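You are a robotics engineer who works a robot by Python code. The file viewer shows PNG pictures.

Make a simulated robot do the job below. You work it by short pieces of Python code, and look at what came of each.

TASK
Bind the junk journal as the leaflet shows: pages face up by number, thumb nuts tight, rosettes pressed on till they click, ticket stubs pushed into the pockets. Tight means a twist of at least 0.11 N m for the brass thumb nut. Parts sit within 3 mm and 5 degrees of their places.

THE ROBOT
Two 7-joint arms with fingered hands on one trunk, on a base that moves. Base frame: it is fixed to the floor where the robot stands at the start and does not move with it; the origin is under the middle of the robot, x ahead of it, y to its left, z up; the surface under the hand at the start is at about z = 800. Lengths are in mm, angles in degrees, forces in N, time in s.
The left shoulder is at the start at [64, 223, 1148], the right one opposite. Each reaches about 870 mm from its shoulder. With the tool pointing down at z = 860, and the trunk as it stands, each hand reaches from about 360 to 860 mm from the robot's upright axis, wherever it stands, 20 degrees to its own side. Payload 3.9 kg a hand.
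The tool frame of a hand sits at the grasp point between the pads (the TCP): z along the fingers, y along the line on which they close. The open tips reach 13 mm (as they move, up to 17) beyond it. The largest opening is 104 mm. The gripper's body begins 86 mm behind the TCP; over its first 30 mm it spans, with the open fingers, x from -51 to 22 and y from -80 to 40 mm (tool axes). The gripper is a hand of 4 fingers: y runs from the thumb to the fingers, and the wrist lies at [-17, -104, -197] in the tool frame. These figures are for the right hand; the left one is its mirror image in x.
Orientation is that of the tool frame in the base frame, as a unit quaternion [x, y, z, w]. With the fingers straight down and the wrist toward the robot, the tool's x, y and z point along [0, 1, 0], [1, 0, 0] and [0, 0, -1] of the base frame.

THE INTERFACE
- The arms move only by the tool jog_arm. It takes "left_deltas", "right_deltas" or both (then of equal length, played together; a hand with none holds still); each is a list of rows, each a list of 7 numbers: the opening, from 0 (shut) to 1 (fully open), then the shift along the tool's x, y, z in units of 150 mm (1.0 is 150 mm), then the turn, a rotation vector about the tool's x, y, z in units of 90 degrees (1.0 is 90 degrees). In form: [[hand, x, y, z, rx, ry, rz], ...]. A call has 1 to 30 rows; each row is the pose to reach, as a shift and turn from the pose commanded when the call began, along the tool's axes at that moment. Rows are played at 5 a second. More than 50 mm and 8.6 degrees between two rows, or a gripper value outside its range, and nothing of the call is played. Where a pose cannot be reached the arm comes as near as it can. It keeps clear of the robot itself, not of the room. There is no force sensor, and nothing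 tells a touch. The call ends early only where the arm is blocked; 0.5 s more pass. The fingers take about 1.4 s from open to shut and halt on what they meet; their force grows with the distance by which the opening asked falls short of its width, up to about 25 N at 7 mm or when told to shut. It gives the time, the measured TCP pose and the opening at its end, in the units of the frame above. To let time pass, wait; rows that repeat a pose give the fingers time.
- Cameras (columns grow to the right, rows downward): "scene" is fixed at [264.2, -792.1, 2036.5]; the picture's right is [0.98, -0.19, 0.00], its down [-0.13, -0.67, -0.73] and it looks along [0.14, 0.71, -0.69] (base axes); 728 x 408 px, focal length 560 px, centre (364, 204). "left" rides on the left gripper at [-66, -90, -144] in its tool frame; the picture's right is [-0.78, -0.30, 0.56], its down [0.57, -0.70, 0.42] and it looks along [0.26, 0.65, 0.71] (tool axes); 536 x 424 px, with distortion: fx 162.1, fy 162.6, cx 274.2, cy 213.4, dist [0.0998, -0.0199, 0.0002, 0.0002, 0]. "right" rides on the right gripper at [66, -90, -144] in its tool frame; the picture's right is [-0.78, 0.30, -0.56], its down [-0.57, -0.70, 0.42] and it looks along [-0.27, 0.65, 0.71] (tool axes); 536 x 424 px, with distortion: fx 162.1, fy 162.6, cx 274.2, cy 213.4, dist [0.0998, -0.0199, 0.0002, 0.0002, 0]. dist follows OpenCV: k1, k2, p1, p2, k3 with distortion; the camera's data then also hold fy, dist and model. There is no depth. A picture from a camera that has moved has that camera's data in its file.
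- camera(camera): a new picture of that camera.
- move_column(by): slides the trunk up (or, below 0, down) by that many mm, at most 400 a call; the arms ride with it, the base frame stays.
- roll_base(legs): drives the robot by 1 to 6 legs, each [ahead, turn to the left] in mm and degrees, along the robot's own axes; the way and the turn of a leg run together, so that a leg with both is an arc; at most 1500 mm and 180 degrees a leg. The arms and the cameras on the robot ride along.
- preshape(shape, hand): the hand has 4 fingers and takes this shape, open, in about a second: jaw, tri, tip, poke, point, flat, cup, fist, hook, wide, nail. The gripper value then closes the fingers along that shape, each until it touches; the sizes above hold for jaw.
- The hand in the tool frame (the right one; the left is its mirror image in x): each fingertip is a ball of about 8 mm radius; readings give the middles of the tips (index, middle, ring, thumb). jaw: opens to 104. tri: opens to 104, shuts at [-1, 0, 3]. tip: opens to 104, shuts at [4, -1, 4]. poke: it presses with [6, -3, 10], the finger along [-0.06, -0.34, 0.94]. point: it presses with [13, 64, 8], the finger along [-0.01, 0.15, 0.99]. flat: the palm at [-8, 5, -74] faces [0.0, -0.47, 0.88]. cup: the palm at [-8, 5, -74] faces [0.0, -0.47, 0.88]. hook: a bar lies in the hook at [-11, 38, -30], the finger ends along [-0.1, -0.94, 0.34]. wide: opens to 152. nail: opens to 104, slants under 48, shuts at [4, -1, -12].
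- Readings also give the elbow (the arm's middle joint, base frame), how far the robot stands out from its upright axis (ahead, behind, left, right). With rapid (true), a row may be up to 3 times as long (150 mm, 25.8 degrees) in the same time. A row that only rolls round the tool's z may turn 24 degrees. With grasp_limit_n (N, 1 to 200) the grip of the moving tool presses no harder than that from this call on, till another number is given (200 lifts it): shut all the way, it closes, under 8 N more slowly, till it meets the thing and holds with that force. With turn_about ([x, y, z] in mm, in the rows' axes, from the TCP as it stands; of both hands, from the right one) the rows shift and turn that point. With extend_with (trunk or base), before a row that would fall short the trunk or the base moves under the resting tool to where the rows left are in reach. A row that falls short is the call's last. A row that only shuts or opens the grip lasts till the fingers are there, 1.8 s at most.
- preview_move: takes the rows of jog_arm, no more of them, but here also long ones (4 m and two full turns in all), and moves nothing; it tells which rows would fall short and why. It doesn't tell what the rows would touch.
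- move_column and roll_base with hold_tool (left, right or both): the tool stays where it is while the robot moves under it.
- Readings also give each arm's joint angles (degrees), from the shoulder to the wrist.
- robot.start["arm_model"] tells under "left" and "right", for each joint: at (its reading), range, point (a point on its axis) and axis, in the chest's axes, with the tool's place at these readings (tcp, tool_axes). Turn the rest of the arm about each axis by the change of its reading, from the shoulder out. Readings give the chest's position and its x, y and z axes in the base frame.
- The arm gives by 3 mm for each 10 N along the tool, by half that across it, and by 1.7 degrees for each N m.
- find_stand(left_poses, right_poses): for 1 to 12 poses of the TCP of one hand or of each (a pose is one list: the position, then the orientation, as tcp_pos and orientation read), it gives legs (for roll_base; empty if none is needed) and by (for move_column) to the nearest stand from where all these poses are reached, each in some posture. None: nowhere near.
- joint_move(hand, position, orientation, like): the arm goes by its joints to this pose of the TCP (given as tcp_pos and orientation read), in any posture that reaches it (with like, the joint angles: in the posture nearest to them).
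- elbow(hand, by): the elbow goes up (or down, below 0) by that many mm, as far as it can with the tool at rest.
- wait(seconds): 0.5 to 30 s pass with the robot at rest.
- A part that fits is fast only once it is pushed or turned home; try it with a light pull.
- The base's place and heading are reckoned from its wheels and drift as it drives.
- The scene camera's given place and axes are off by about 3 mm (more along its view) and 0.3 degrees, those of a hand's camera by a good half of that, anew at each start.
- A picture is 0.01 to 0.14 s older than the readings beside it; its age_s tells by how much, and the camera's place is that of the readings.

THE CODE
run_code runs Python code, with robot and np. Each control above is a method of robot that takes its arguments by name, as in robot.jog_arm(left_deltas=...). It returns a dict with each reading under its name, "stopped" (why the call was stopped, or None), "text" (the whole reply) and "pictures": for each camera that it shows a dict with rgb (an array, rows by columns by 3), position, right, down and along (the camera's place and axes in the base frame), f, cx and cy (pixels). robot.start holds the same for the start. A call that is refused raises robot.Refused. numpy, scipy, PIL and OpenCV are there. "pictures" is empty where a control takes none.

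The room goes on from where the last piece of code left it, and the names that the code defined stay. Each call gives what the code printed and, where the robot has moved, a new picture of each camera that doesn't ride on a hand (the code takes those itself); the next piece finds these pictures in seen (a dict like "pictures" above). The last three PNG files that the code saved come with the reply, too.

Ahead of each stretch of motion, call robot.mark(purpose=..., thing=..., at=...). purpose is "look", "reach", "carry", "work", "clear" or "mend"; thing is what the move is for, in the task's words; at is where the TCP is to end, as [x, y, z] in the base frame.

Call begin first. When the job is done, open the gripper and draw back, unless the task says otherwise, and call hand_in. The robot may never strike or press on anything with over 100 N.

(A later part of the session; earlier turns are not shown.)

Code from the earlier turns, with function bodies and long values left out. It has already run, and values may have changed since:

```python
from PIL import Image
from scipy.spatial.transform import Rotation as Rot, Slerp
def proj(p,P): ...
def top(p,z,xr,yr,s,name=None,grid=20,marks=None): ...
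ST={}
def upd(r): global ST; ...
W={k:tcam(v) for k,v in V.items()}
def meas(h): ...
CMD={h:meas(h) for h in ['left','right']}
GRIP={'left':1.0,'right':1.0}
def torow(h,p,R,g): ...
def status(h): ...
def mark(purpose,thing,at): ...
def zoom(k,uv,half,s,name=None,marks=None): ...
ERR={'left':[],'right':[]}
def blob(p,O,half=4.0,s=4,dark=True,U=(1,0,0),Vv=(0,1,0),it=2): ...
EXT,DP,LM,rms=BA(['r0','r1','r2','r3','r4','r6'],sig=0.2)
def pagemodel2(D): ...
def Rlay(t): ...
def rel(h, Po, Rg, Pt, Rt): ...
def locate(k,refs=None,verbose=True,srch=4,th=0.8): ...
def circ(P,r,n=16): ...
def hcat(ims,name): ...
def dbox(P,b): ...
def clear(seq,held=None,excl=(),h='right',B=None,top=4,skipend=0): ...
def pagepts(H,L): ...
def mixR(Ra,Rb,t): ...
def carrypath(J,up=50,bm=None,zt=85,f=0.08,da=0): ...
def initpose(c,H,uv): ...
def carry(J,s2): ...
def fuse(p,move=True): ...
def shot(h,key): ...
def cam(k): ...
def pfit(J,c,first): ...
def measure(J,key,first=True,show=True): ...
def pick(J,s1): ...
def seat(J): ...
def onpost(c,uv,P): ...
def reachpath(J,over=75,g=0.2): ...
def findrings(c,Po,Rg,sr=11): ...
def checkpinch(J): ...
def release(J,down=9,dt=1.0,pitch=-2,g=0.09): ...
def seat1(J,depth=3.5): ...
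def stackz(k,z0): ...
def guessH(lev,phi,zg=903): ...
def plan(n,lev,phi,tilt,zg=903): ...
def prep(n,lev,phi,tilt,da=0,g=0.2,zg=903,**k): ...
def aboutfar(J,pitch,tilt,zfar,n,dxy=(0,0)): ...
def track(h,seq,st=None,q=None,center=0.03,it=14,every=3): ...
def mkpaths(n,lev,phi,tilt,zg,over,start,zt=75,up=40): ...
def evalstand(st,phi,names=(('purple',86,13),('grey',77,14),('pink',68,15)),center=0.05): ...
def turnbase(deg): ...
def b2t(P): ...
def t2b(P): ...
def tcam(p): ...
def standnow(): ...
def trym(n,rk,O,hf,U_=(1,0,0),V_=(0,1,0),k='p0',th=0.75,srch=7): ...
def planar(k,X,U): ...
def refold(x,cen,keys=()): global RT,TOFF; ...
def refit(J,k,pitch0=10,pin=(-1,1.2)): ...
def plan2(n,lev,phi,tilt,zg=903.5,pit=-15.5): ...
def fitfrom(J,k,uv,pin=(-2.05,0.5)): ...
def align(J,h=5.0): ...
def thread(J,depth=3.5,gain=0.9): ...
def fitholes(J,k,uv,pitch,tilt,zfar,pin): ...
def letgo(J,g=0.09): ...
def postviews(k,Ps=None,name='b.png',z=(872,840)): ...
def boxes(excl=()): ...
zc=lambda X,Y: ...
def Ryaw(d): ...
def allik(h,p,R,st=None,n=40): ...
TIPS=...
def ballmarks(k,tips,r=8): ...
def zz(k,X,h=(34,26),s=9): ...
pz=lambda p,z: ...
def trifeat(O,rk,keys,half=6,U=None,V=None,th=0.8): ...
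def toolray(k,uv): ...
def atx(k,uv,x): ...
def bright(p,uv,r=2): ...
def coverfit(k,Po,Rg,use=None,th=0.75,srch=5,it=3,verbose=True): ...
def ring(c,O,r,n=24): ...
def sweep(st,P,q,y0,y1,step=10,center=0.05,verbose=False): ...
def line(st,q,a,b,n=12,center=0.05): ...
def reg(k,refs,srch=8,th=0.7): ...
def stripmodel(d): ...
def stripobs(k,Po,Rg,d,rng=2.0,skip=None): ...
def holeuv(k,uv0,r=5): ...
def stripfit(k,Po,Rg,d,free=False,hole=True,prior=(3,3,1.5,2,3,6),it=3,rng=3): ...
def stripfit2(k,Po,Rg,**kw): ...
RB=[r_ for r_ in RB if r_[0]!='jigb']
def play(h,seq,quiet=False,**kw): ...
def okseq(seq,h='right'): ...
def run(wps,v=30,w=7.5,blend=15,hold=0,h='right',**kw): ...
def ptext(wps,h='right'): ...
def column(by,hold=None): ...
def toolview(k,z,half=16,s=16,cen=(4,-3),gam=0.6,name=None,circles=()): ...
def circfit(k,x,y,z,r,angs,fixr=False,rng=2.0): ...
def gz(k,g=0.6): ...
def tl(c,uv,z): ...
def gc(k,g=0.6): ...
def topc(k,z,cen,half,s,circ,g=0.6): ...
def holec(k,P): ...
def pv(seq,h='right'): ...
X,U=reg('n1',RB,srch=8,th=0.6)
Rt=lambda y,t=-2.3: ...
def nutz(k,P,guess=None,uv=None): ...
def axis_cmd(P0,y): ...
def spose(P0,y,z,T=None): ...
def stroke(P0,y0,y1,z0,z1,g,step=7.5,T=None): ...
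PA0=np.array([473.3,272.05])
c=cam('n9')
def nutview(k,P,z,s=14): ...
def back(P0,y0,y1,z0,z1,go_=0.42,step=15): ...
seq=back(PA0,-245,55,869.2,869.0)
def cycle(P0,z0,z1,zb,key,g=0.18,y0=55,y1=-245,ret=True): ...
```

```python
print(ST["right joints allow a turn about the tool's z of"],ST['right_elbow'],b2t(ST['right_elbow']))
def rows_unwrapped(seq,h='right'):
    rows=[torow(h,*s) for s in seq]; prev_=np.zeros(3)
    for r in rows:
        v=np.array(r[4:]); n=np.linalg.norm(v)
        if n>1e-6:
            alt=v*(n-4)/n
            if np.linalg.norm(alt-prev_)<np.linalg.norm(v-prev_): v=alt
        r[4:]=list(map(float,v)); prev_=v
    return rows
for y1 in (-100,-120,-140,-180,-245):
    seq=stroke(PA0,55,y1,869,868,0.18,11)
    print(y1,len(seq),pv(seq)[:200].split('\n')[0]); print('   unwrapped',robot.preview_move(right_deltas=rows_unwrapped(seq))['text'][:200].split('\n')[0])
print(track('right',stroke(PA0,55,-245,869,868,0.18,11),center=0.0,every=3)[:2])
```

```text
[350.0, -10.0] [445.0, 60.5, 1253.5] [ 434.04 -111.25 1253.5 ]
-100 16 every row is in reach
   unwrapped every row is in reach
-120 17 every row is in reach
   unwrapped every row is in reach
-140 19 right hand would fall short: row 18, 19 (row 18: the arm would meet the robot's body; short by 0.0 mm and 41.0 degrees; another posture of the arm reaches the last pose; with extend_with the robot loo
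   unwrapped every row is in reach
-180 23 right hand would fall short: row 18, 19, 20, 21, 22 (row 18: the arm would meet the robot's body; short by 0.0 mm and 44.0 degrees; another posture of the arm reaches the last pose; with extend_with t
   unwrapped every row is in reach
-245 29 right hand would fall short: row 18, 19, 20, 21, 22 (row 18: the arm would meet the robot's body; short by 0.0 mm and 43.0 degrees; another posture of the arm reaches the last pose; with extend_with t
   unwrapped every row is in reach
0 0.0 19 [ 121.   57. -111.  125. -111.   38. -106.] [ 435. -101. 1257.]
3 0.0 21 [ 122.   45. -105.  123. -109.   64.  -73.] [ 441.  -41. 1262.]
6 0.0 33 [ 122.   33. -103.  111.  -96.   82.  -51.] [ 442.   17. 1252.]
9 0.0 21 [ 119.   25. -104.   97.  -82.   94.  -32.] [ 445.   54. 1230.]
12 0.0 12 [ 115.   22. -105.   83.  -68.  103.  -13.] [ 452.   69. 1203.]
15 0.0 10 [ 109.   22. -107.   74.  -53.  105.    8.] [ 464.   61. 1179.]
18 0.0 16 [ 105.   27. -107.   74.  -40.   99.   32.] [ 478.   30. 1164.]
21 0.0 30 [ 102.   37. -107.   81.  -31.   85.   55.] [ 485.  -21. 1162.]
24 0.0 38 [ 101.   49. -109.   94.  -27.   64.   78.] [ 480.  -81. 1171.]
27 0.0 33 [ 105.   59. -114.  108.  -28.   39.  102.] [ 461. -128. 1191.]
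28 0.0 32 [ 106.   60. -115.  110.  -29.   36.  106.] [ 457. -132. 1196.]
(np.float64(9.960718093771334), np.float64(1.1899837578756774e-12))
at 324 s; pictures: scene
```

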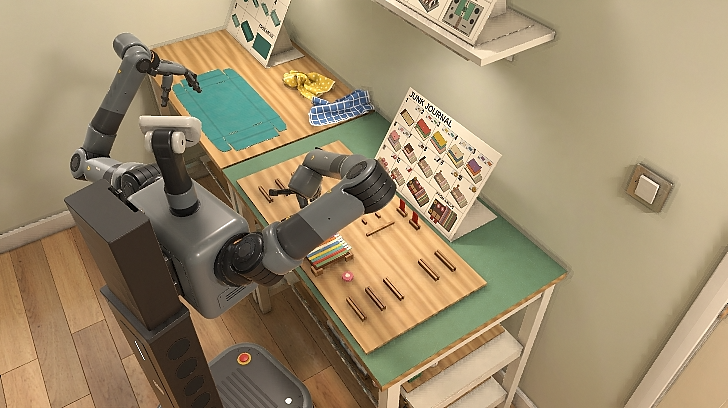

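```python
def play(h,seq,quiet=False,**kw):
    for i in range(0,len(seq),30):
        part=seq[i:i+30]
        r=upd(robot.jog_arm(**{h+'_deltas':rows_unwrapped(part,h)},**kw))
        CMD[h]=(part[-1][0],part[-1][1]); GRIP[h]=part[-1][2]
        extra=[l for l in r['text'].split('\n') if not l.startswith(('clock','left_','right_','trunk travel','robot x','stands out','chest ')) and 'joints allow' not in l]
        if extra: print('TEXT:',extra)
        if r['stopped'] or 'out of reach' in r['text']:
            status(h); CMD[h]=meas(h); raise RuntimeError('stopped: '+str(r['stopped']))
    p,R=meas(h); ERR[h].append(np.r_[p-CMD[h][0],np.degrees(Rot.from_matrix(R@CMD[h][1].T).as_rotvec())])
    if not quiet: status(h)
    return r
def okseq(seq,h='right'):
    idx=np.unique(np.linspace(0,len(seq)-1,min(len(seq),30)).round().astype(int))
    r=robot.preview_move(**{h+'_deltas':rows_unwrapped([seq[i] for i in idx],h)})
    ok='every row' in r['text']
    if not ok: print(r['text'][:500])
    return ok
def cycle(P0,z0,z1,zb,key,g=0.18,y0=55,y1=-245,ret=True):
    p,R=CMD['right']
    seq=[(p,R,g)]+stroke(P0,y0,y1,z0,z1,g,10.72); assert len(seq)<=30 and okseq(seq)
    mark('work','thumb nut',seq[-1][0]); play('right',seq,rapid=True)
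    shot('right',key+'e'); TIPS[key+'e']=ST['right_fingertips']; print(TIPS[key+'e'])
    if ret:
        seq=back(P0,y1,y0,z1,zb); assert okseq(seq); mark('work','thumb nut',seq[-1][0]); play('right',seq,rapid=True)
        shot('right',key); print(cam(key)['tcp'])
cycle(PA0,869.0,868.0,868.0,'n11')
hcat([zoom(gz(k),(266,249),(17,17),10) for k in ('n10','n11e','n11')],'a.png')
hcat([topc('n11',864,(405.5,272.4),14,16,[(405.5,272.4,2.1)],0.8),topc('n11',869.3,(471.7,272.6),16,16,[(471.7,272.6,12.7)],0.8)],'b.png')
```

```text
right tcp [470.88 272.47 868.9 ] meas-cmd [0.23 1.54 0.9 ] rot [ 0.3   0.01 -0.27] gap 18.1 q [ 107.   60. -117.  111.  -26.   35.  104.] chest z 1068.8 t 331.6
[[8.2, 15.2, 4.1], [-11.0, 17.3, 3.6], [-30.2, -7.0, -56.1], [0.2, -21.6, 2.8]]
right tcp [471.06 274.77 869.2 ] meas-cmd [0.06 0.98 1.2 ] rot [ 0.42 -0.2  -0.17] gap 42.0 q [ 120.   59. -112.  125. -108.   33. -116.] chest z 1068.2 t 337.5
[471.07 274.32 868.74]
at 338 s; pictures: scene, a.png, b.png
```

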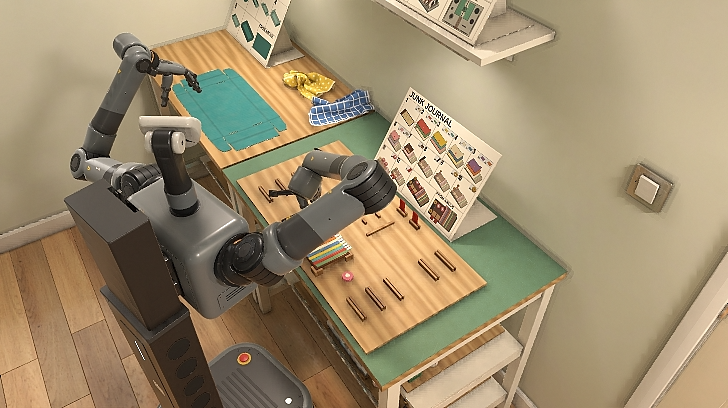

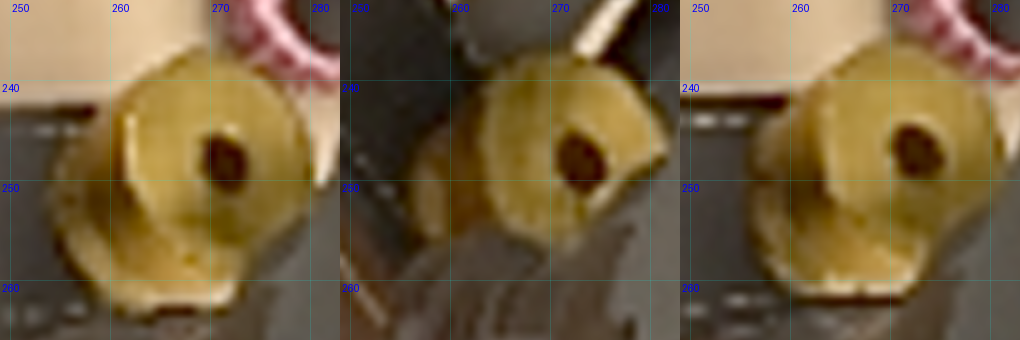

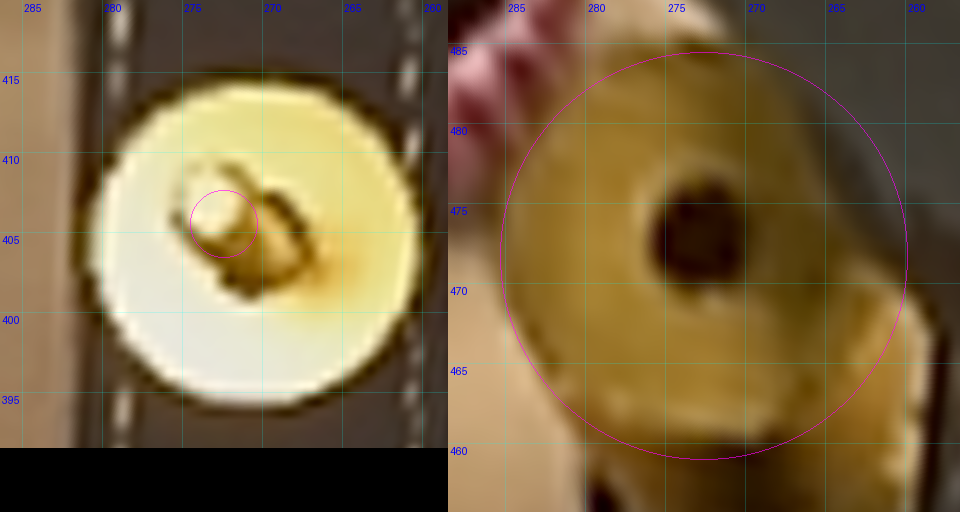

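```python
def holec2(k,uv,half=5):
    im=W[k]['rgb'].astype(float); g=im[...,0]+im[...,1]
    for it in range(3):
        u0,v0=int(round(uv[0]))-half,int(round(uv[1]))-half; G=g[v0:v0+2*half+1,u0:u0+2*half+1]
        lo=np.percentile(G,8); hi=np.percentile(G,55); w=np.clip((hi*0.8+lo*0.2-G)/(0.6*(hi-lo)),0,1)
        yy,xx=np.mgrid[:2*half+1,:2*half+1]; w=w*(np.hypot(xx+u0-uv[0],yy+v0-uv[1])<4.2)
        uv=np.array([(w*xx).sum()/w.sum()+u0,(w*yy).sum()/w.sum()+v0])
    return uv
RC=[('wB','n10',np.array([406.3,272.6,852.3]),13),('J','n10',np.array([434,243,847.]),8),('U','n10',np.array([434,222,847.]),8),('L','n10',np.array([434,196,847.]),8),('stud','n10',np.array([470,201,849.]),6),('pk','n10',np.array([425,221,851.5]),6),('pk2','n10',np.array([391,221,851.5]),6),('c1','n10',np.array([389,254,848.]),6),('c2','n10',np.array([490,185,847.]),6)]
def nutheight(k,P,zg,refs=RC):
    if k!='n10': locate(k,refs,verbose=False,th=0.75)
    c=cam(k); h=holec2(k,proj(c,pz(P,zg))); X=nutz(k,P,uv=h); return X
for k in ('n6','n7','n10','n11'): nutheight(k,[471.7,272.7],870.5); print(DP.get(k))
hcat([topc(k,869.3,(471.7,272.6),16,16,[(471.7,272.6,12.7),(471.7,272.6,3.2)],0.8) for k in ('n10','n11')],'b.png')
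```

```text
n6 hole [270.65 249.8 ] on axis at [471.86 272.02 870.61] miss [ 0.16 -0.68] tool [-3.01 -1.69  3.58]
[ 0.55  0.28  0.21  0.01  0.   -0.03]
n7 hole [271.11 249.6 ] on axis at [471.84 272.13 870.33] miss [ 0.14 -0.57] tool [-2.89 -1.89  2.38]
[-0.18 -0.25 -0.68 -0.01  0.02  0.21]
n10 hole [271.59 249.04] on axis at [471.94 272.03 869.82] miss [ 0.24 -0.67] tool [-2.17 -2.31  0.17]
None
n11 hole [272.84 247.77] on axis at [471.91 272.09 869.47] miss [ 0.21 -0.61] tool [-2.62 -0.73 -0.8 ]
[-0.67 -0.46  0.01 -0.04  0.    0.25]
at 338 s; pictures: b.png
```

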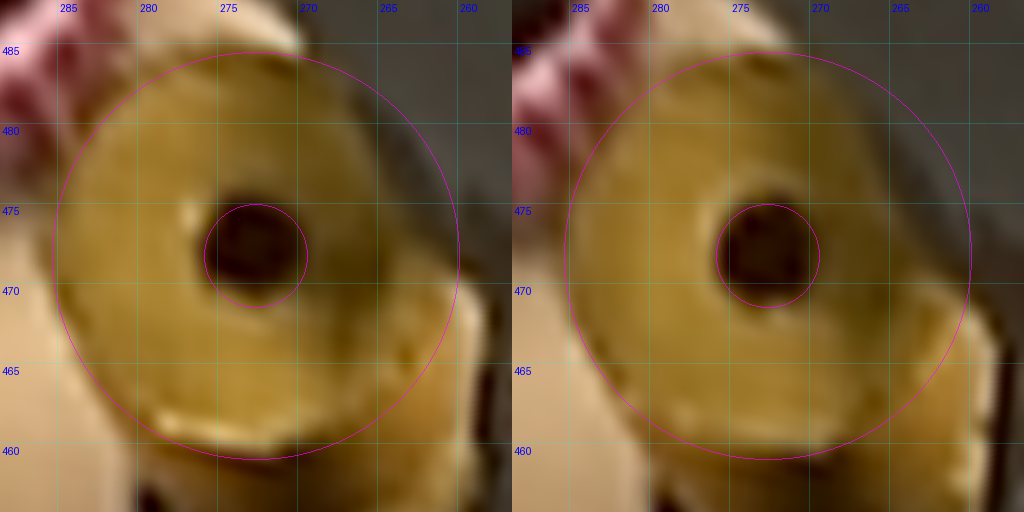

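```python
hcat([zoom(gz('n4'),(262,250),(30,30),9),topc('n4',812,(703.3,225),35,8,[(703.3,225,12.7)],0.8)],'a.png')
# leaflet step 10 from the best picture
L=[]
Lp=np.array([850,30,960.])
for k in W:
    if W[k].get('hand')!='right': continue
    c=cam(k); u=proj(c,Lp)
    if 10<u[0]<526 and 10<u[1]<414 and not(u[0]>255 and u[1]>165): L.append((round(np.linalg.norm(proj(c,Lp+[0,10,0])-u),1),k,u.round()))
L.sort(key=lambda t:-t[0]); print(L[:8])
zoom(gz('n1',0.9),(290,150),(60,50),9,'b.png')
shot('scene','s41'); zoom('s41',proj(W['s41'],[474,272,860]),(30,22),16,'c.png')
```

```text
[(np.float64(8.1), 'r4', array([223.,  97.])), (np.float64(8.0), 'r5', array([223.,  98.])), (np.float64(6.9), 'teal1', array([234.,  87.])), (np.float64(6.8), 'cv2', array([418., 128.])), (np.float64(6.8), 'cv15', array([386.,  88.])), (np.float64(6.7), 'cv3', array([415., 131.])), (np.float64(6.6), 'cv5', array([423., 136.])), (np.float64(6.6), 'cv8', array([422., 137.]))]
at 338 s; pictures: a.png, b.png, c.png
```

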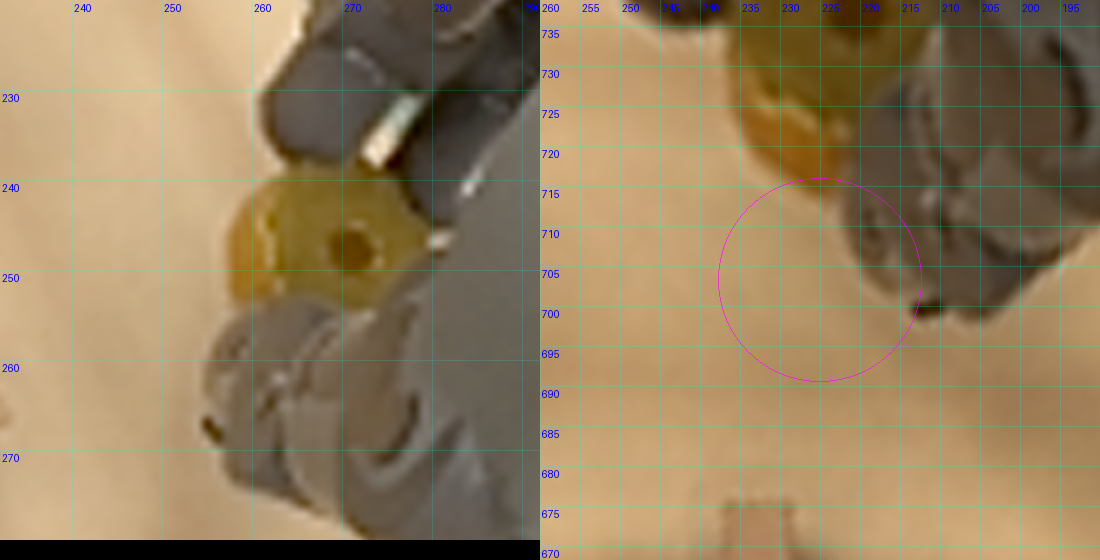

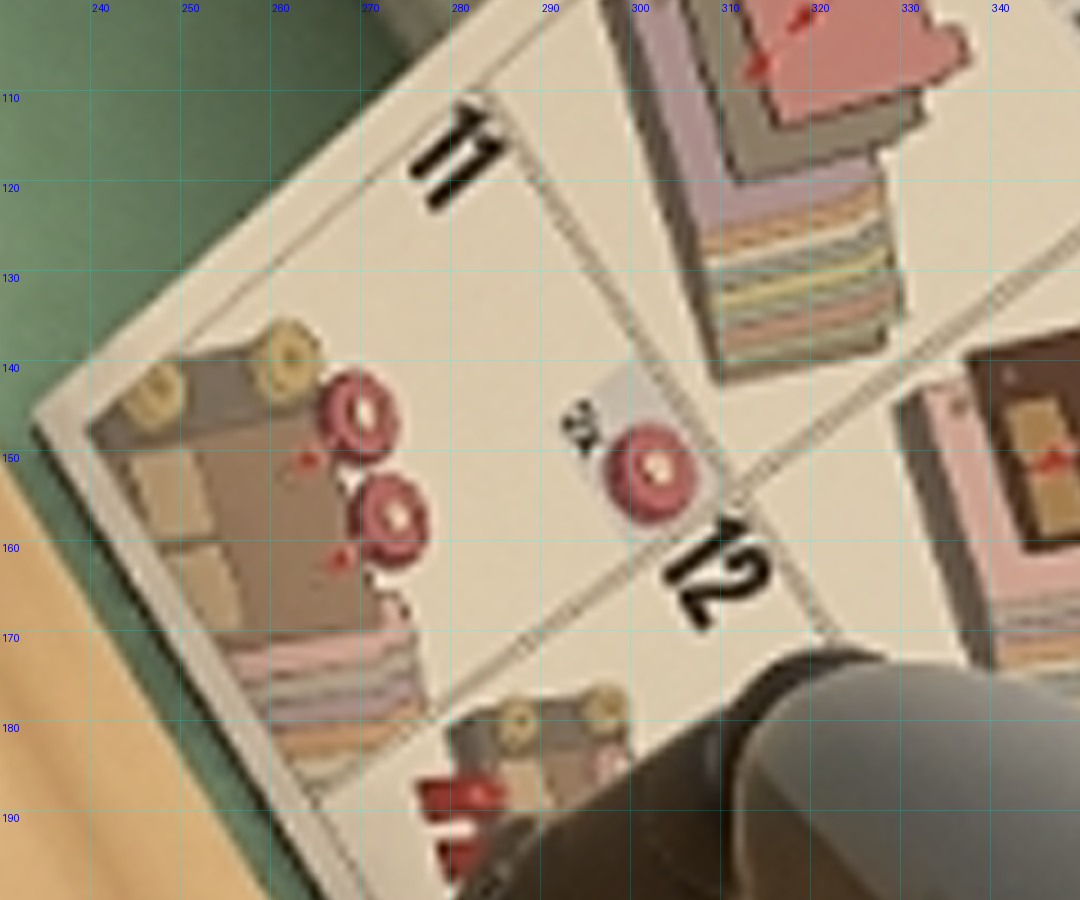

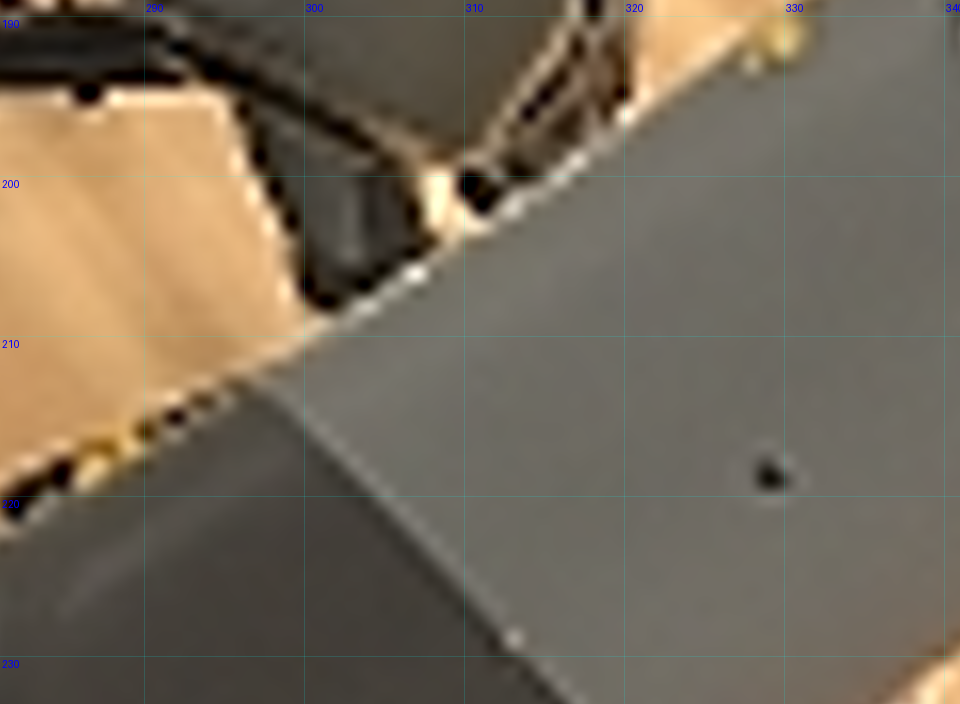

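```python
hcat([Image.fromarray(W[k]['rgb'].astype(np.uint8)) for k in ('r4','cv15')],'a.png')
c=cam('r4'); zoom(gz('r4',0.9),(215,105),(60,50),9,'b.png')
print([k for k in W][:60])
```

```text
['r1', 'l1', 's1', 'r0', 'l0', 's0', 'r2', 'r3', 'r4', 'r5', 'r6', 'r7', 'r8', 'r9', 'r10', 'red0', 'red1', 'red2', 'red3', 'red4', 'red5', 'teal1', 'teal2', 'teal3', 'teal4', 'teal5', 'tap1', 'yellow1', 'yellow2', 'yellow3', 'yellow4', 'yellow5', 'blue1', 'blue2', 'blue4', 'blue5', 'cream1', 'cream2', 'cream4', 'cream5', 'orange1', 'orange2', 'orange4', 'orange4b', 'orange4c', 'orange5', 'p0', 'lp0', 'purple1', 'purple2', 'purple3', 'purple4', 'purple4b', 'purple4c', 'purple5', 'grey1', 'grey2', 'grey3', 'grey4', 'grey4b']
at 338 s; pictures: a.png, b.png
```

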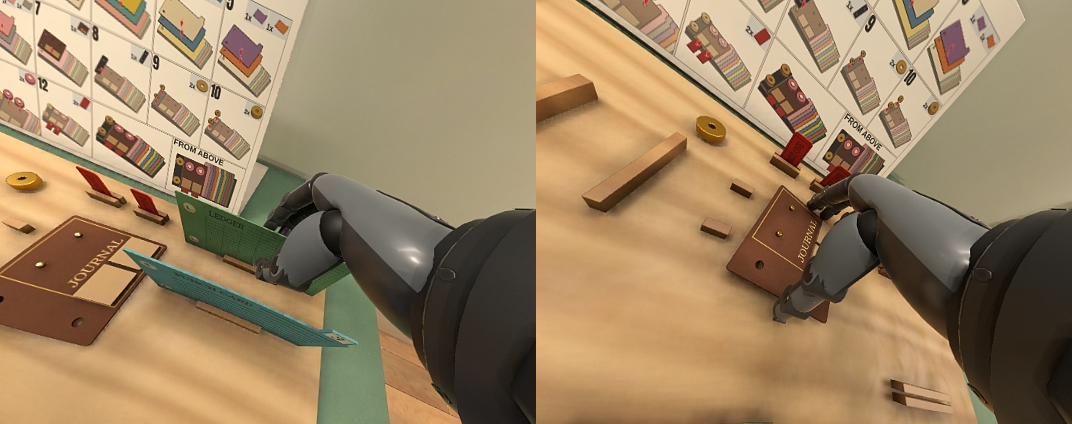

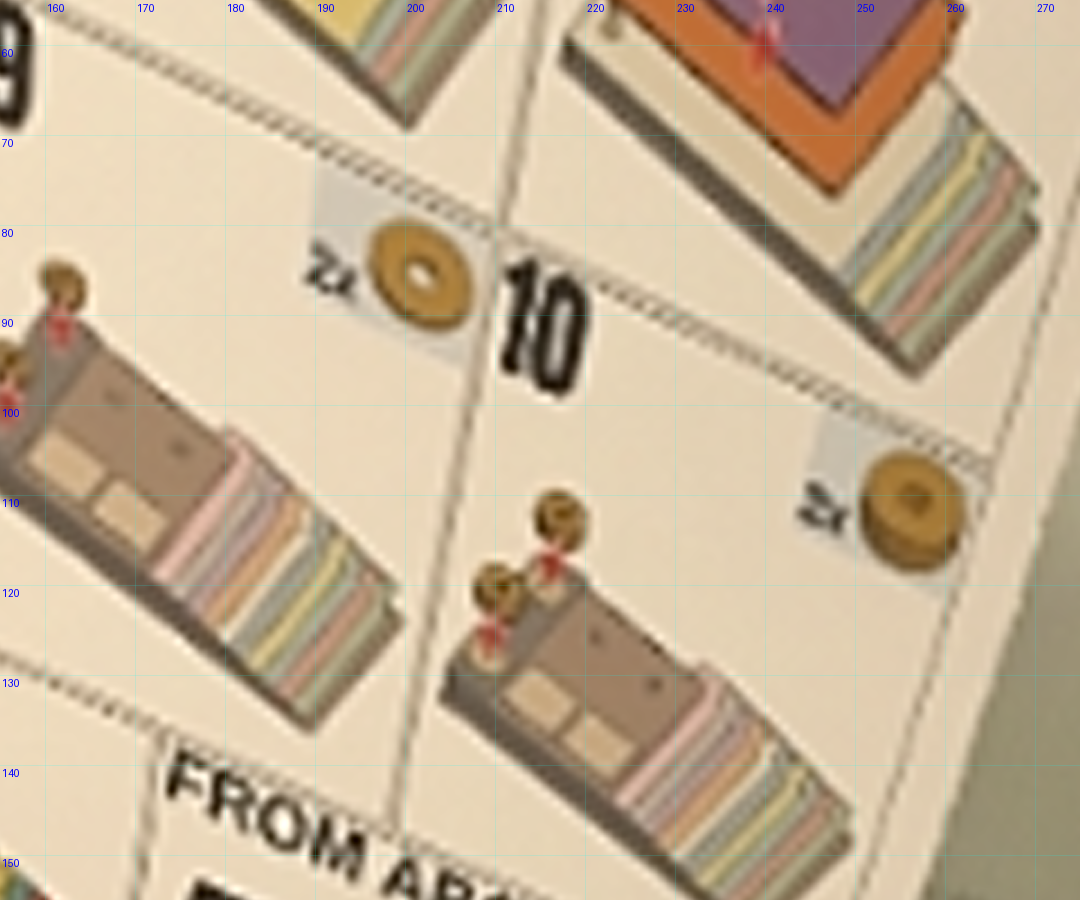

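```python
p,R=spose(PA0,55,869.8)
mark('work','thumb nut',spose(PA0,-245,868)[0])
play('right',[(p,R,0.33),(p,R,0.135)])
shot('right','n12'); TIPS['n12']=ST['right_fingertips']; print(TIPS['n12'])
play('right',stroke(PA0,55,10,869.6,868.3,0.135,8.3))
shot('right','n13'); TIPS['n13']=ST['right_fingertips']; print(TIPS['n13'])
hcat([zoom(gz(k),(268,248),(17,17),10) for k in ('n11','n12','n13')],'a.png')
hcat([toolview(k,0.5,18,10,cen=(-2,0),gam=0.7) for k in ('n11','n12','n13')],'b.png')
```

```text
right tcp [470.49 275.22 868.6 ] meas-cmd [-0.51  1.43 -1.2 ] rot [ 0.07  0.12 -0.15] gap 19.4 q [ 121.   59. -112.  124. -107.   33. -117.] chest z 1068.2 t 339.0
[[8.7, 14.8, 3.2], [-10.7, 16.4, 3.6], [-31.2, -6.8, -57.4], [-0.7, -17.3, 2.2]]
right tcp [472.81 275.35 869.4 ] meas-cmd [-0.09  0.44  1.1 ] rot [ 0.25 -0.01  0.07] gap 19.4 q [ 122.   43. -104.  121. -108.   68.  -68.] chest z 1068.2 t 340.9
[[8.7, 14.8, 3.2], [-10.7, 16.4, 3.6], [-30.7, -4.9, -65.1], [-0.7, -17.3, 2.2]]
at 341 s; pictures: scene, a.png, b.png
```

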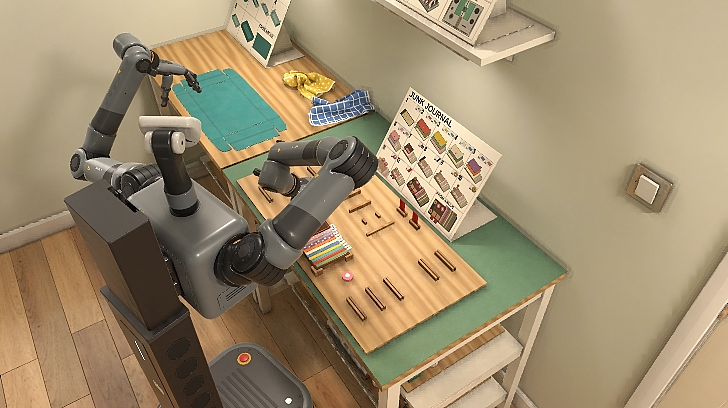

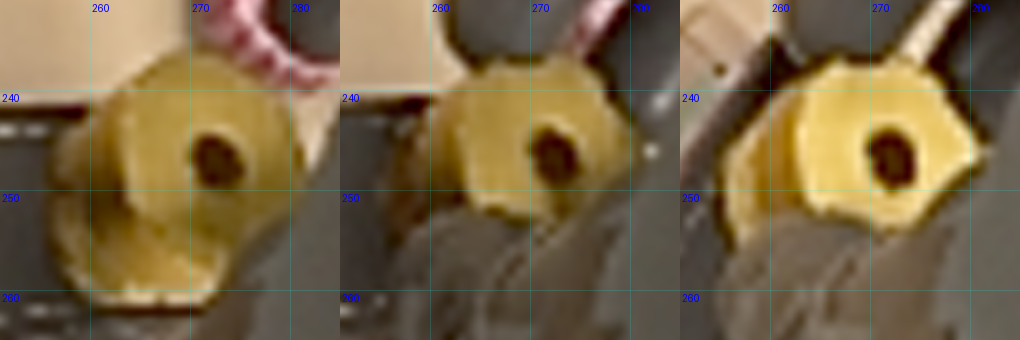

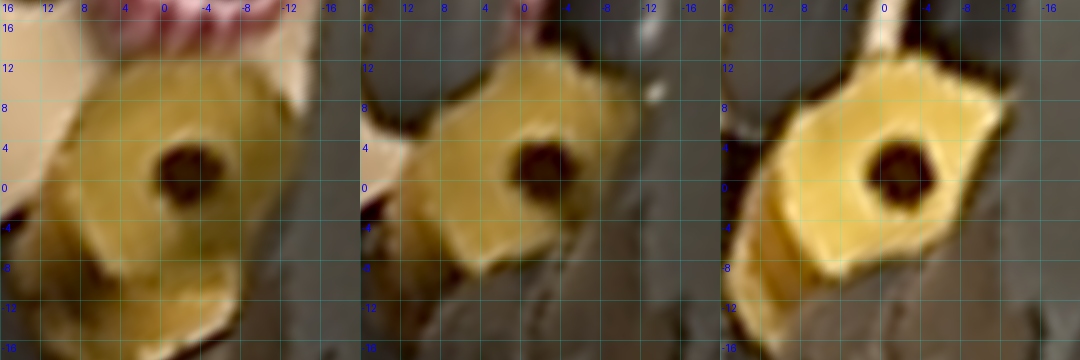

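```python
seq=stroke(PA0,10,-245,868.3,867.3,0.135,10); assert okseq(seq); play('right',seq,rapid=True)
shot('right','n14e'); print(ST['right_fingertips'])
seq=back(PA0,-245,55,867.3,868.5); assert okseq(seq); mark('work','thumb nut',seq[-1][0]); play('right',seq,rapid=True)
shot('right','n14'); nutheight('n14',[471.7,272.7],868.5); print(DP['n14'])
hcat([zoom(gz(k),(268,248),(17,17),10) for k in ('n11','n14e','n14')],'a.png')
hcat([topc(k,869.3,(471.7,272.6),16,11,[(471.7,272.6,12.7),(471.7,272.6,3.2)],0.8) for k in ('n10','n11','n14')],'b.png')
```

```text
right tcp [470.38 271.26 868.6 ] meas-cmd [-0.26  0.34  1.3 ] rot [ 0.18  0.   -0.27] gap 19.2 q [ 107.   60. -116.  110.  -28.   35.  105.] chest z 1068.4 t 346.8
[[7.9, 14.1, 2.8], [-10.7, 16.4, 3.6], [-30.7, -4.9, -65.1], [-0.7, -17.3, 2.2]]
right tcp [471.88 274.65 870.3 ] meas-cmd [0.88 0.86 1.8 ] rot [ 0.32 -0.15  0.07] gap 44.3 q [ 119.   59. -110.  125. -108.   34. -117.] chest z 1070.3 t 352.7
n14 hole [271.59 248.58] on axis at [471.89 272.16 869.17] miss [ 0.19 -0.54] tool [-2.02 -1.8   0.24]
[ 0.11  0.69 -0.58  0.02  0.02 -0.31]
at 353 s; pictures: scene, a.png, b.png
```

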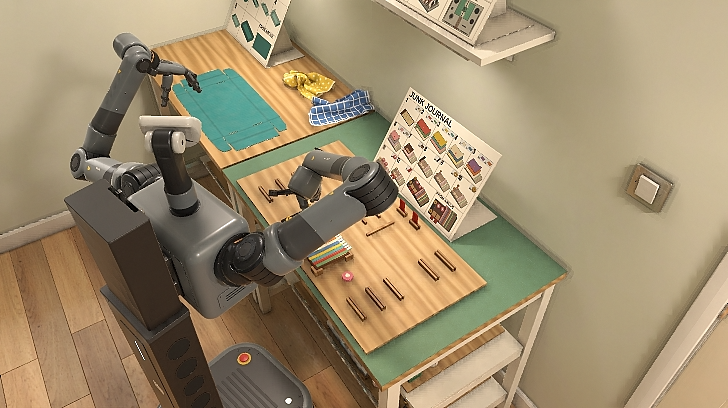

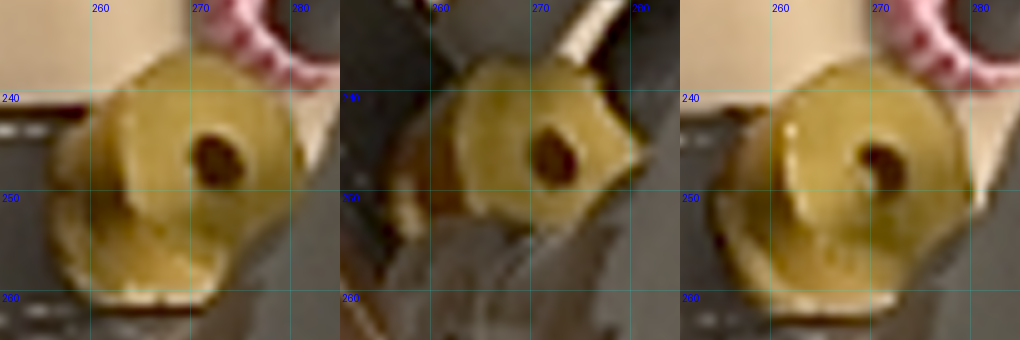

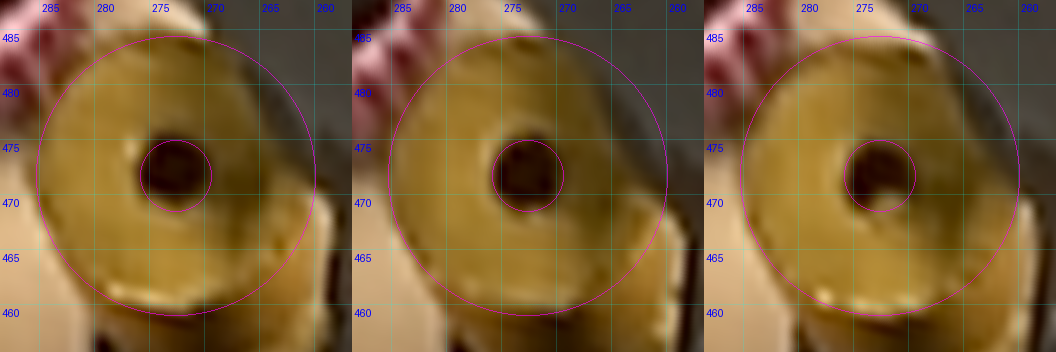

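```python
cycle(PA0,867.8,866.6,867.4,'n15',g=0.135)
cycle(PA0,866.9,865.8,866.6,'n16',g=0.135)
for k in ('n15','n16'): locate(k,RC,verbose=False,th=0.75); print(k,DP[k],cam(k)['tcp'])
hcat([topc(k,z,(471.7,272.6),16,11,[(471.7,272.6,12.7),(471.7,272.6,3.2)],0.8) for k,z in (('n14',868.3),('n15',867.5),('n16',866.7))],'b.png')
hcat([zoom(gz(k),(268,248),(17,17),10) for k in ('n14','n15','n16')],'a.png')
```

```text
right tcp [469.24 271.63 868.7 ] meas-cmd [-1.41  0.7   2.1 ] rot [ 0.18  0.   -0.22] gap 18.2 q [ 107.   60. -116.  110.  -28.   35.  105.] chest z 1071.5 t 359.8
[[7.7, 13.0, 2.7], [-10.9, 16.9, 3.5], [-30.3, -4.0, -64.7], [-1.2, -16.7, 2.1]]
right tcp [470.68 275.14 869.2 ] meas-cmd [-0.32  1.35  1.8 ] rot [-0.09 -0.18  0.07] gap 44.9 q [ 120.   58. -111.  124. -108.   34. -117.] chest z 1070.0 t 365.7
[470.36 274.88 868.79]
right tcp [470.46 270.91 866.9 ] meas-cmd [-0.19 -0.02  1.1 ] rot [ 0.06  0.23 -0.52] gap 18.7 q [ 106.   60. -115.  110.  -28.   35.  106.] chest z 1071.3 t 372.6
[[8.0, 14.8, 3.4], [-10.7, 14.6, 2.9], [-30.4, -4.8, -63.4], [-0.1, -17.3, 1.8]]
right tcp [470.35 275.93 867.3 ] meas-cmd [-0.65  2.14  0.7 ] rot [ 0.16 -0.19  0.07] gap 44.5 q [ 119.   59. -111.  124. -108.   34. -117.] chest z 1070.0 t 378.5
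[470.74 275.15 866.86]
n15 [ 0.01 -0.52 -0.74 -0.03  0.01  0.09] [470.28 274.46 868.01]
n16 [ 0.67  0.77  0.35  0.01 -0.   -0.33] [471.64 275.31 867.22]
at 379 s; pictures: scene, b.png, a.png
```

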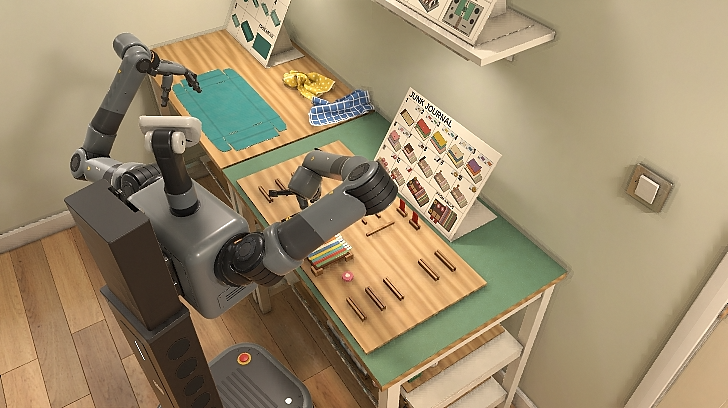

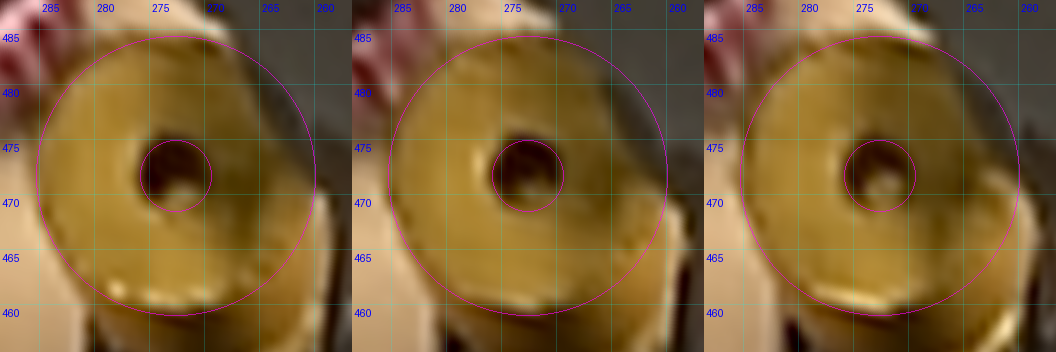

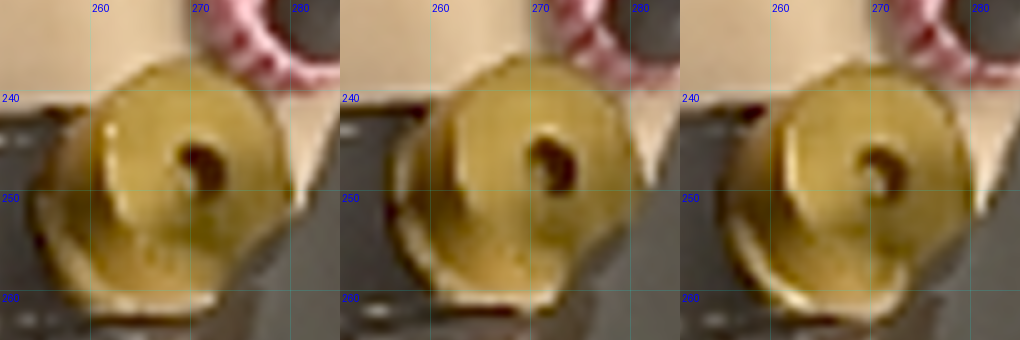

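```python
cycle(PA0,866.2,865.1,865.8,'n17',g=0.135)
cycle(PA0,865.4,864.3,865.0,'n18',g=0.135)
for k in ('n17','n18'): locate(k,RC,verbose=False,th=0.75); print(k,DP[k],cam(k)['tcp'])
hcat([topc(k,z,(471.7,272.6),16,11,[(471.7,272.6,12.7),(471.7,272.6,3.2)],0.8) for k,z in (('n16',866.7),('n17',865.85),('n18',865.0))],'b.png')
hcat([zoom(gz(k),(268,248),(17,17),10) for k in ('n17e','n18e','n18')],'a.png')
```

```text
right tcp [469.26 271.94 867.8 ] meas-cmd [-1.39  1.01  2.7 ] rot [ 0.07 -0.   -0.01] gap 17.6 q [ 107.   60. -116.  110.  -28.   35.  105.] chest z 1069.2 t 385.8
[[7.8, 13.3, 3.0], [-11.2, 16.1, 3.5], [-29.9, -4.2, -63.7], [-0.6, -17.7, 1.6]]
right tcp [469.83 275.71 866.5 ] meas-cmd [-1.17  1.92  0.7 ] rot [ 0.48 -0.1  -0.28] gap 44.0 q [ 120.   58. -112.  125. -109.   33. -115.] chest z 1070.4 t 391.7
[469.89 275.37 866.63]
right tcp [469.42 271.55 866.  ] meas-cmd [-1.22  0.62  1.7 ] rot [ 0.07  0.11 -0.01] gap 16.8 q [ 105.   60. -114.  110.  -30.   36.  106.] chest z 1068.2 t 398.8
[[8.2, 14.6, 3.3], [-10.6, 15.9, 4.3], [-29.9, -4.2, -63.5], [0.1, -19.4, 3.5]]
right tcp [470.36 274.63 867.3 ] meas-cmd [-0.64  0.84  2.3 ] rot [ 0.06 -0.14 -0.04] gap 43.7 q [ 119.   58. -111.  124. -108.   34. -116.] chest z 1068.4 t 404.7
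[470.68 274.48 866.14]
n17 [-0.1  -0.55  0.27 -0.04 -0.01  0.2 ] [469.67 275.1  866.89]
n18 [ 0.13  0.51 -0.22  0.01  0.01  0.06] [470.74 275.12 865.9 ]
at 405 s; pictures: scene, b.png, a.png
```

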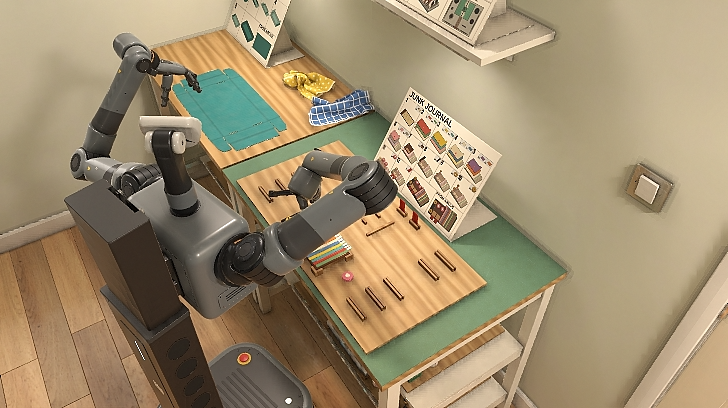

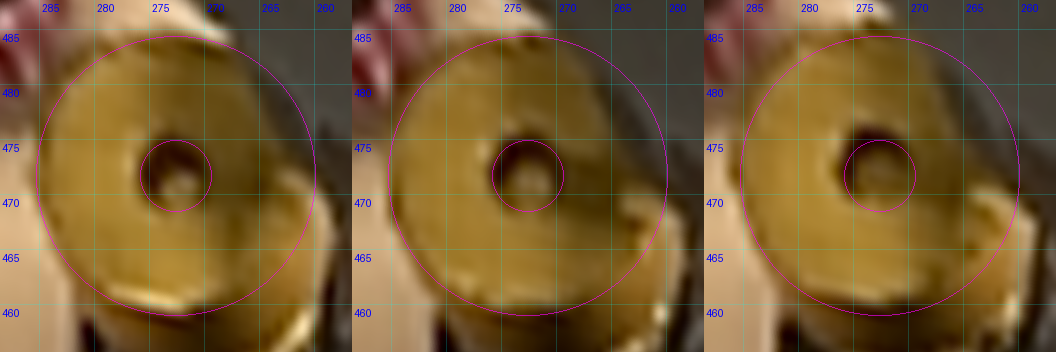

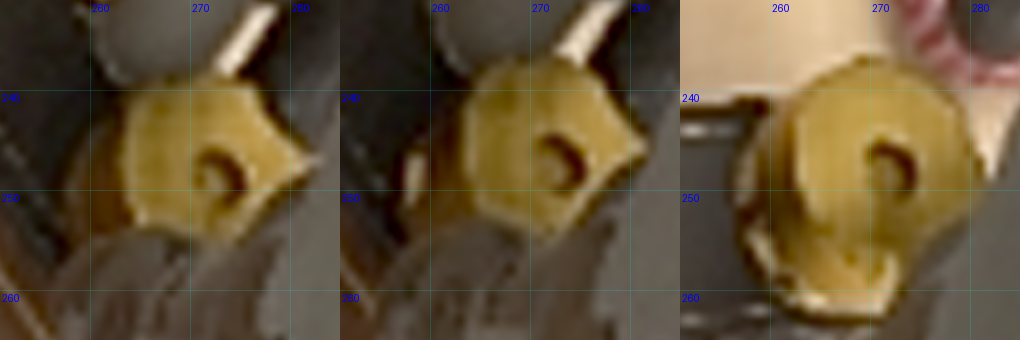

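```python
def part(P0,y0,y1,z0,z1,key,g=0.135,close=False,step=8.3):
    p,R=CMD['right']
    seq=([(p,R,g)] if close else [])+stroke(P0,y0,y1,z0,z1,g,step); assert okseq(seq)
    mark('work','thumb nut',seq[-1][0]); play('right',seq,rapid=step>8.5)
    shot('right',key); TIPS[key]=ST['right_fingertips']; t=np.array(TIPS[key]); print(key,t[[0,1,3]].tolist(),'twist',((t[0,0]+t[1,0])/2-t[3,0]).round(1))
part(PA0,55,-95,864.8,864.2,'n19',close=True,step=10)
hcat([toolview(k,0.5,18,10,cen=(-2,0),gam=0.7) for k in ('n18','n18e','n19')],'b.png')
```

```text
right tcp [475.05 273.68 866.  ] meas-cmd [-1.11  1.98  1.8 ] rot [ 0.04 -0.25 -0.27] gap 15.7 q [ 113.   21. -107.   78.  -60.  104.   -4.] chest z 1069.8 t 409.2
n19 [[8.0, 13.6, 4.3], [-11.0, 18.6, 4.3], [-2.2, -16.8, 3.6]] twist 0.7
at 409 s; pictures: scene, b.png
```

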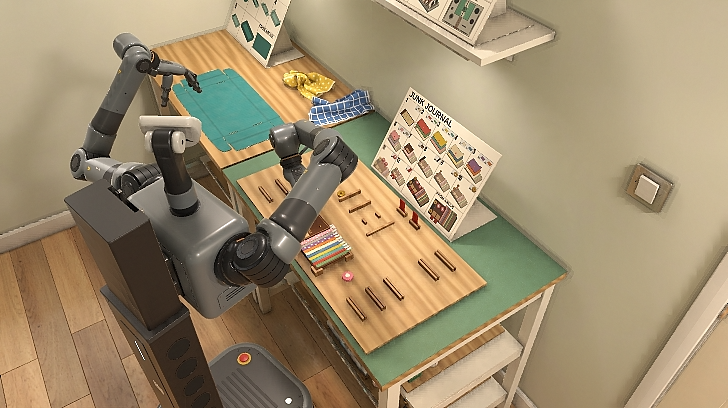

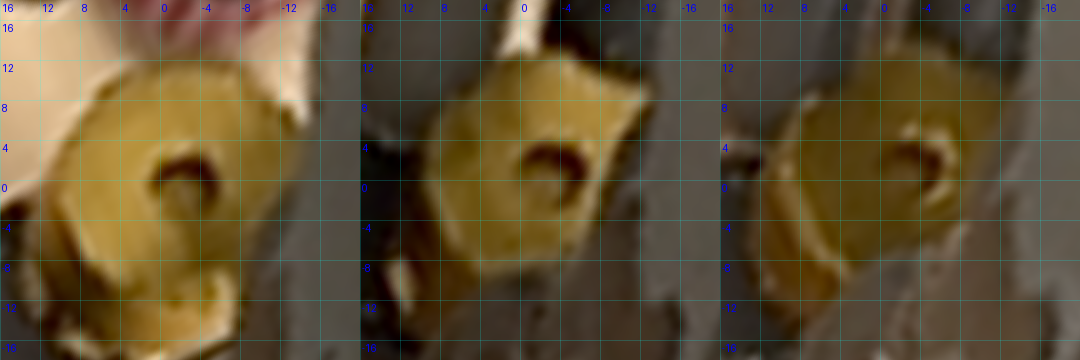

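```python
locate('n19',RB,th=0.7); print(cam('n19')['tcp'])
part(PA0,-95,-245,864.3,863.9,'n20',step=10)
hcat([toolview(k,0.5,18,10,cen=(-2,0),gam=0.7) for k in ('n18e','n19','n20')],'b.png')
hcat([top(gc(k,0.8),847,(375,510),(170,300),4,None,10) for k in ('n18e','n20')],'a.png')
```

```text
locate [-0.55 -1.63 -0.87 -0.06  0.03 -0.34] {'ros': (-0.13, -0.48), 'rail': (0.39, 0.76), 'railb': (0.13, 1.06), 'rail2': (-0.56, 0.03), 'tab': (-1.04, -1.02), 'rail0': (0.06, -0.04), 'blk': (0.12, 0.21), 'blk2': (-0.1, -0.26)}
[474.96 272.   864.7 ]
right tcp [470.38 272.56 865.5 ] meas-cmd [-0.27  1.64  1.6 ] rot [ 0.18 -0.   -0.01] gap 15.4 q [ 107.   60. -117.  110.  -26.   34.  104.] chest z 1069.3 t 412.9
n20 [[7.6, 15.4, 4.4], [-11.2, 16.3, 3.5], [-1.2, -19.6, 3.0]] twist -0.6
at 413 s; pictures: scene, b.png, a.png
```

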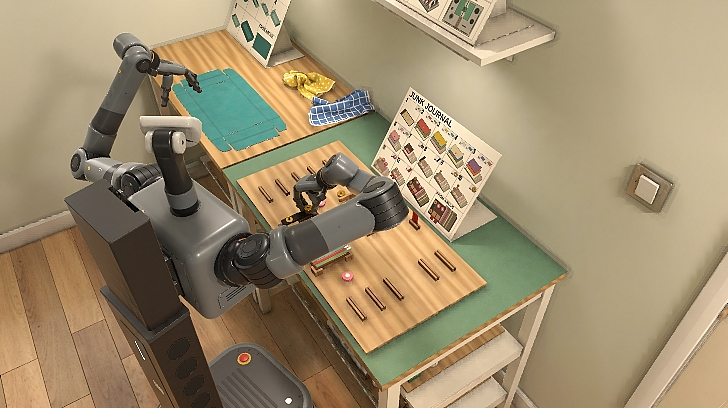

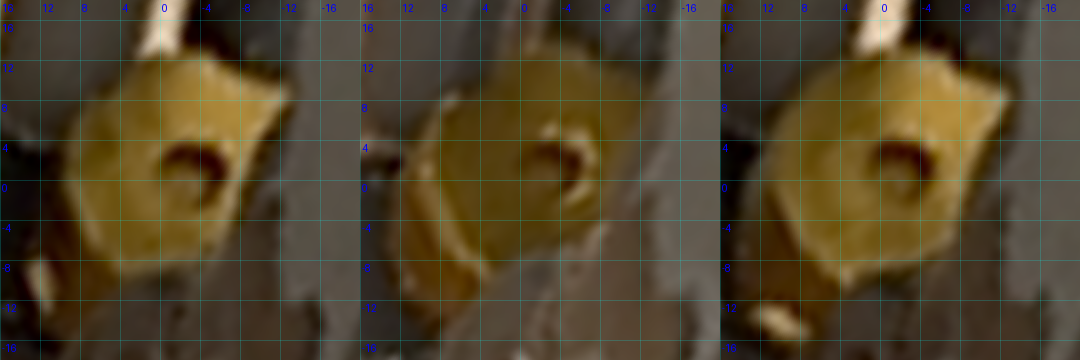

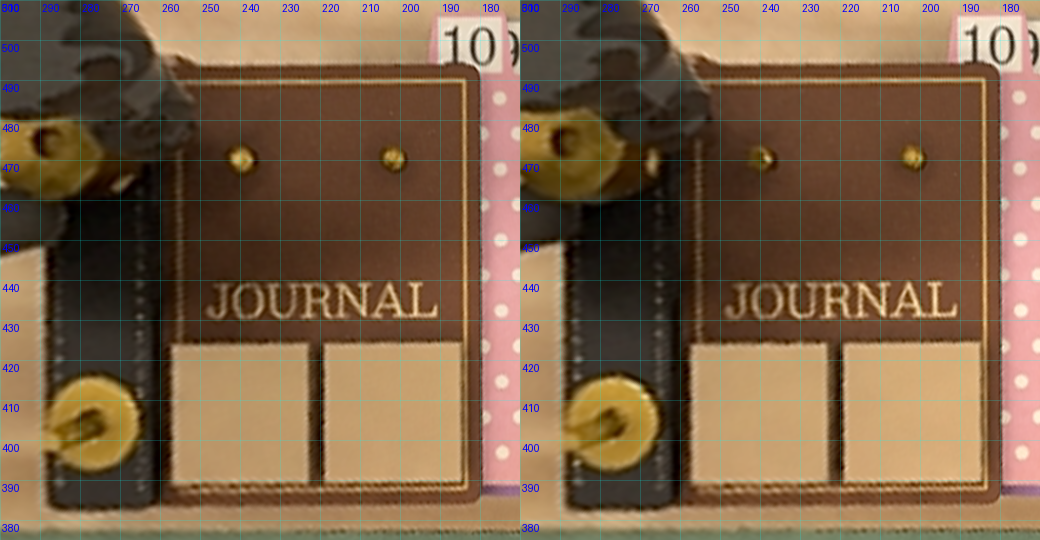

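```python
seq=back(PA0,-245,55,863.9,864.6); assert okseq(seq); mark('work','thumb nut',seq[-1][0]); play('right',seq,rapid=True)
shot('right','n21'); locate('n21',RC,verbose=True,th=0.75); print(cam('n21')['tcp'])
hcat([topc(k,865.0,(471.7,272.6),16,11,[(471.7,272.6,12.7),(471.7,272.6,3.2)],0.8) for k in ('n17','n18','n21')],'b.png')
hcat([topc(k,865.0,(471.7,272.6),6,29,[(471.7,272.6,3.2)],0.8) for k in ('n17','n18','n21')],'a.png')
```

```text
right tcp [470.98 275.88 866.4 ] meas-cmd [-0.02  2.1   1.8 ] rot [0.27 0.01 0.08] gap 44.5 q [ 121.   58. -113.  124. -109.   32. -115.] chest z 1070.7 t 418.7
locate [ 0.05 -1.23  0.25 -0.04  0.    0.06] {'wB': (0.05, -0.06), 'J': (-0.2, 0.14), 'U': (-0.05, 0.09), 'L': (-0.01, 0.03), 'stud': (-0.05, 0.0), 'pk': (0.13, 0.02), 'pk2': (0.12, -0.03), 'c1': (-0.17, -0.03), 'c2': (0.09, -0.09)}
[471.15 274.36 865.61]
at 419 s; pictures: scene, b.png, a.png
```

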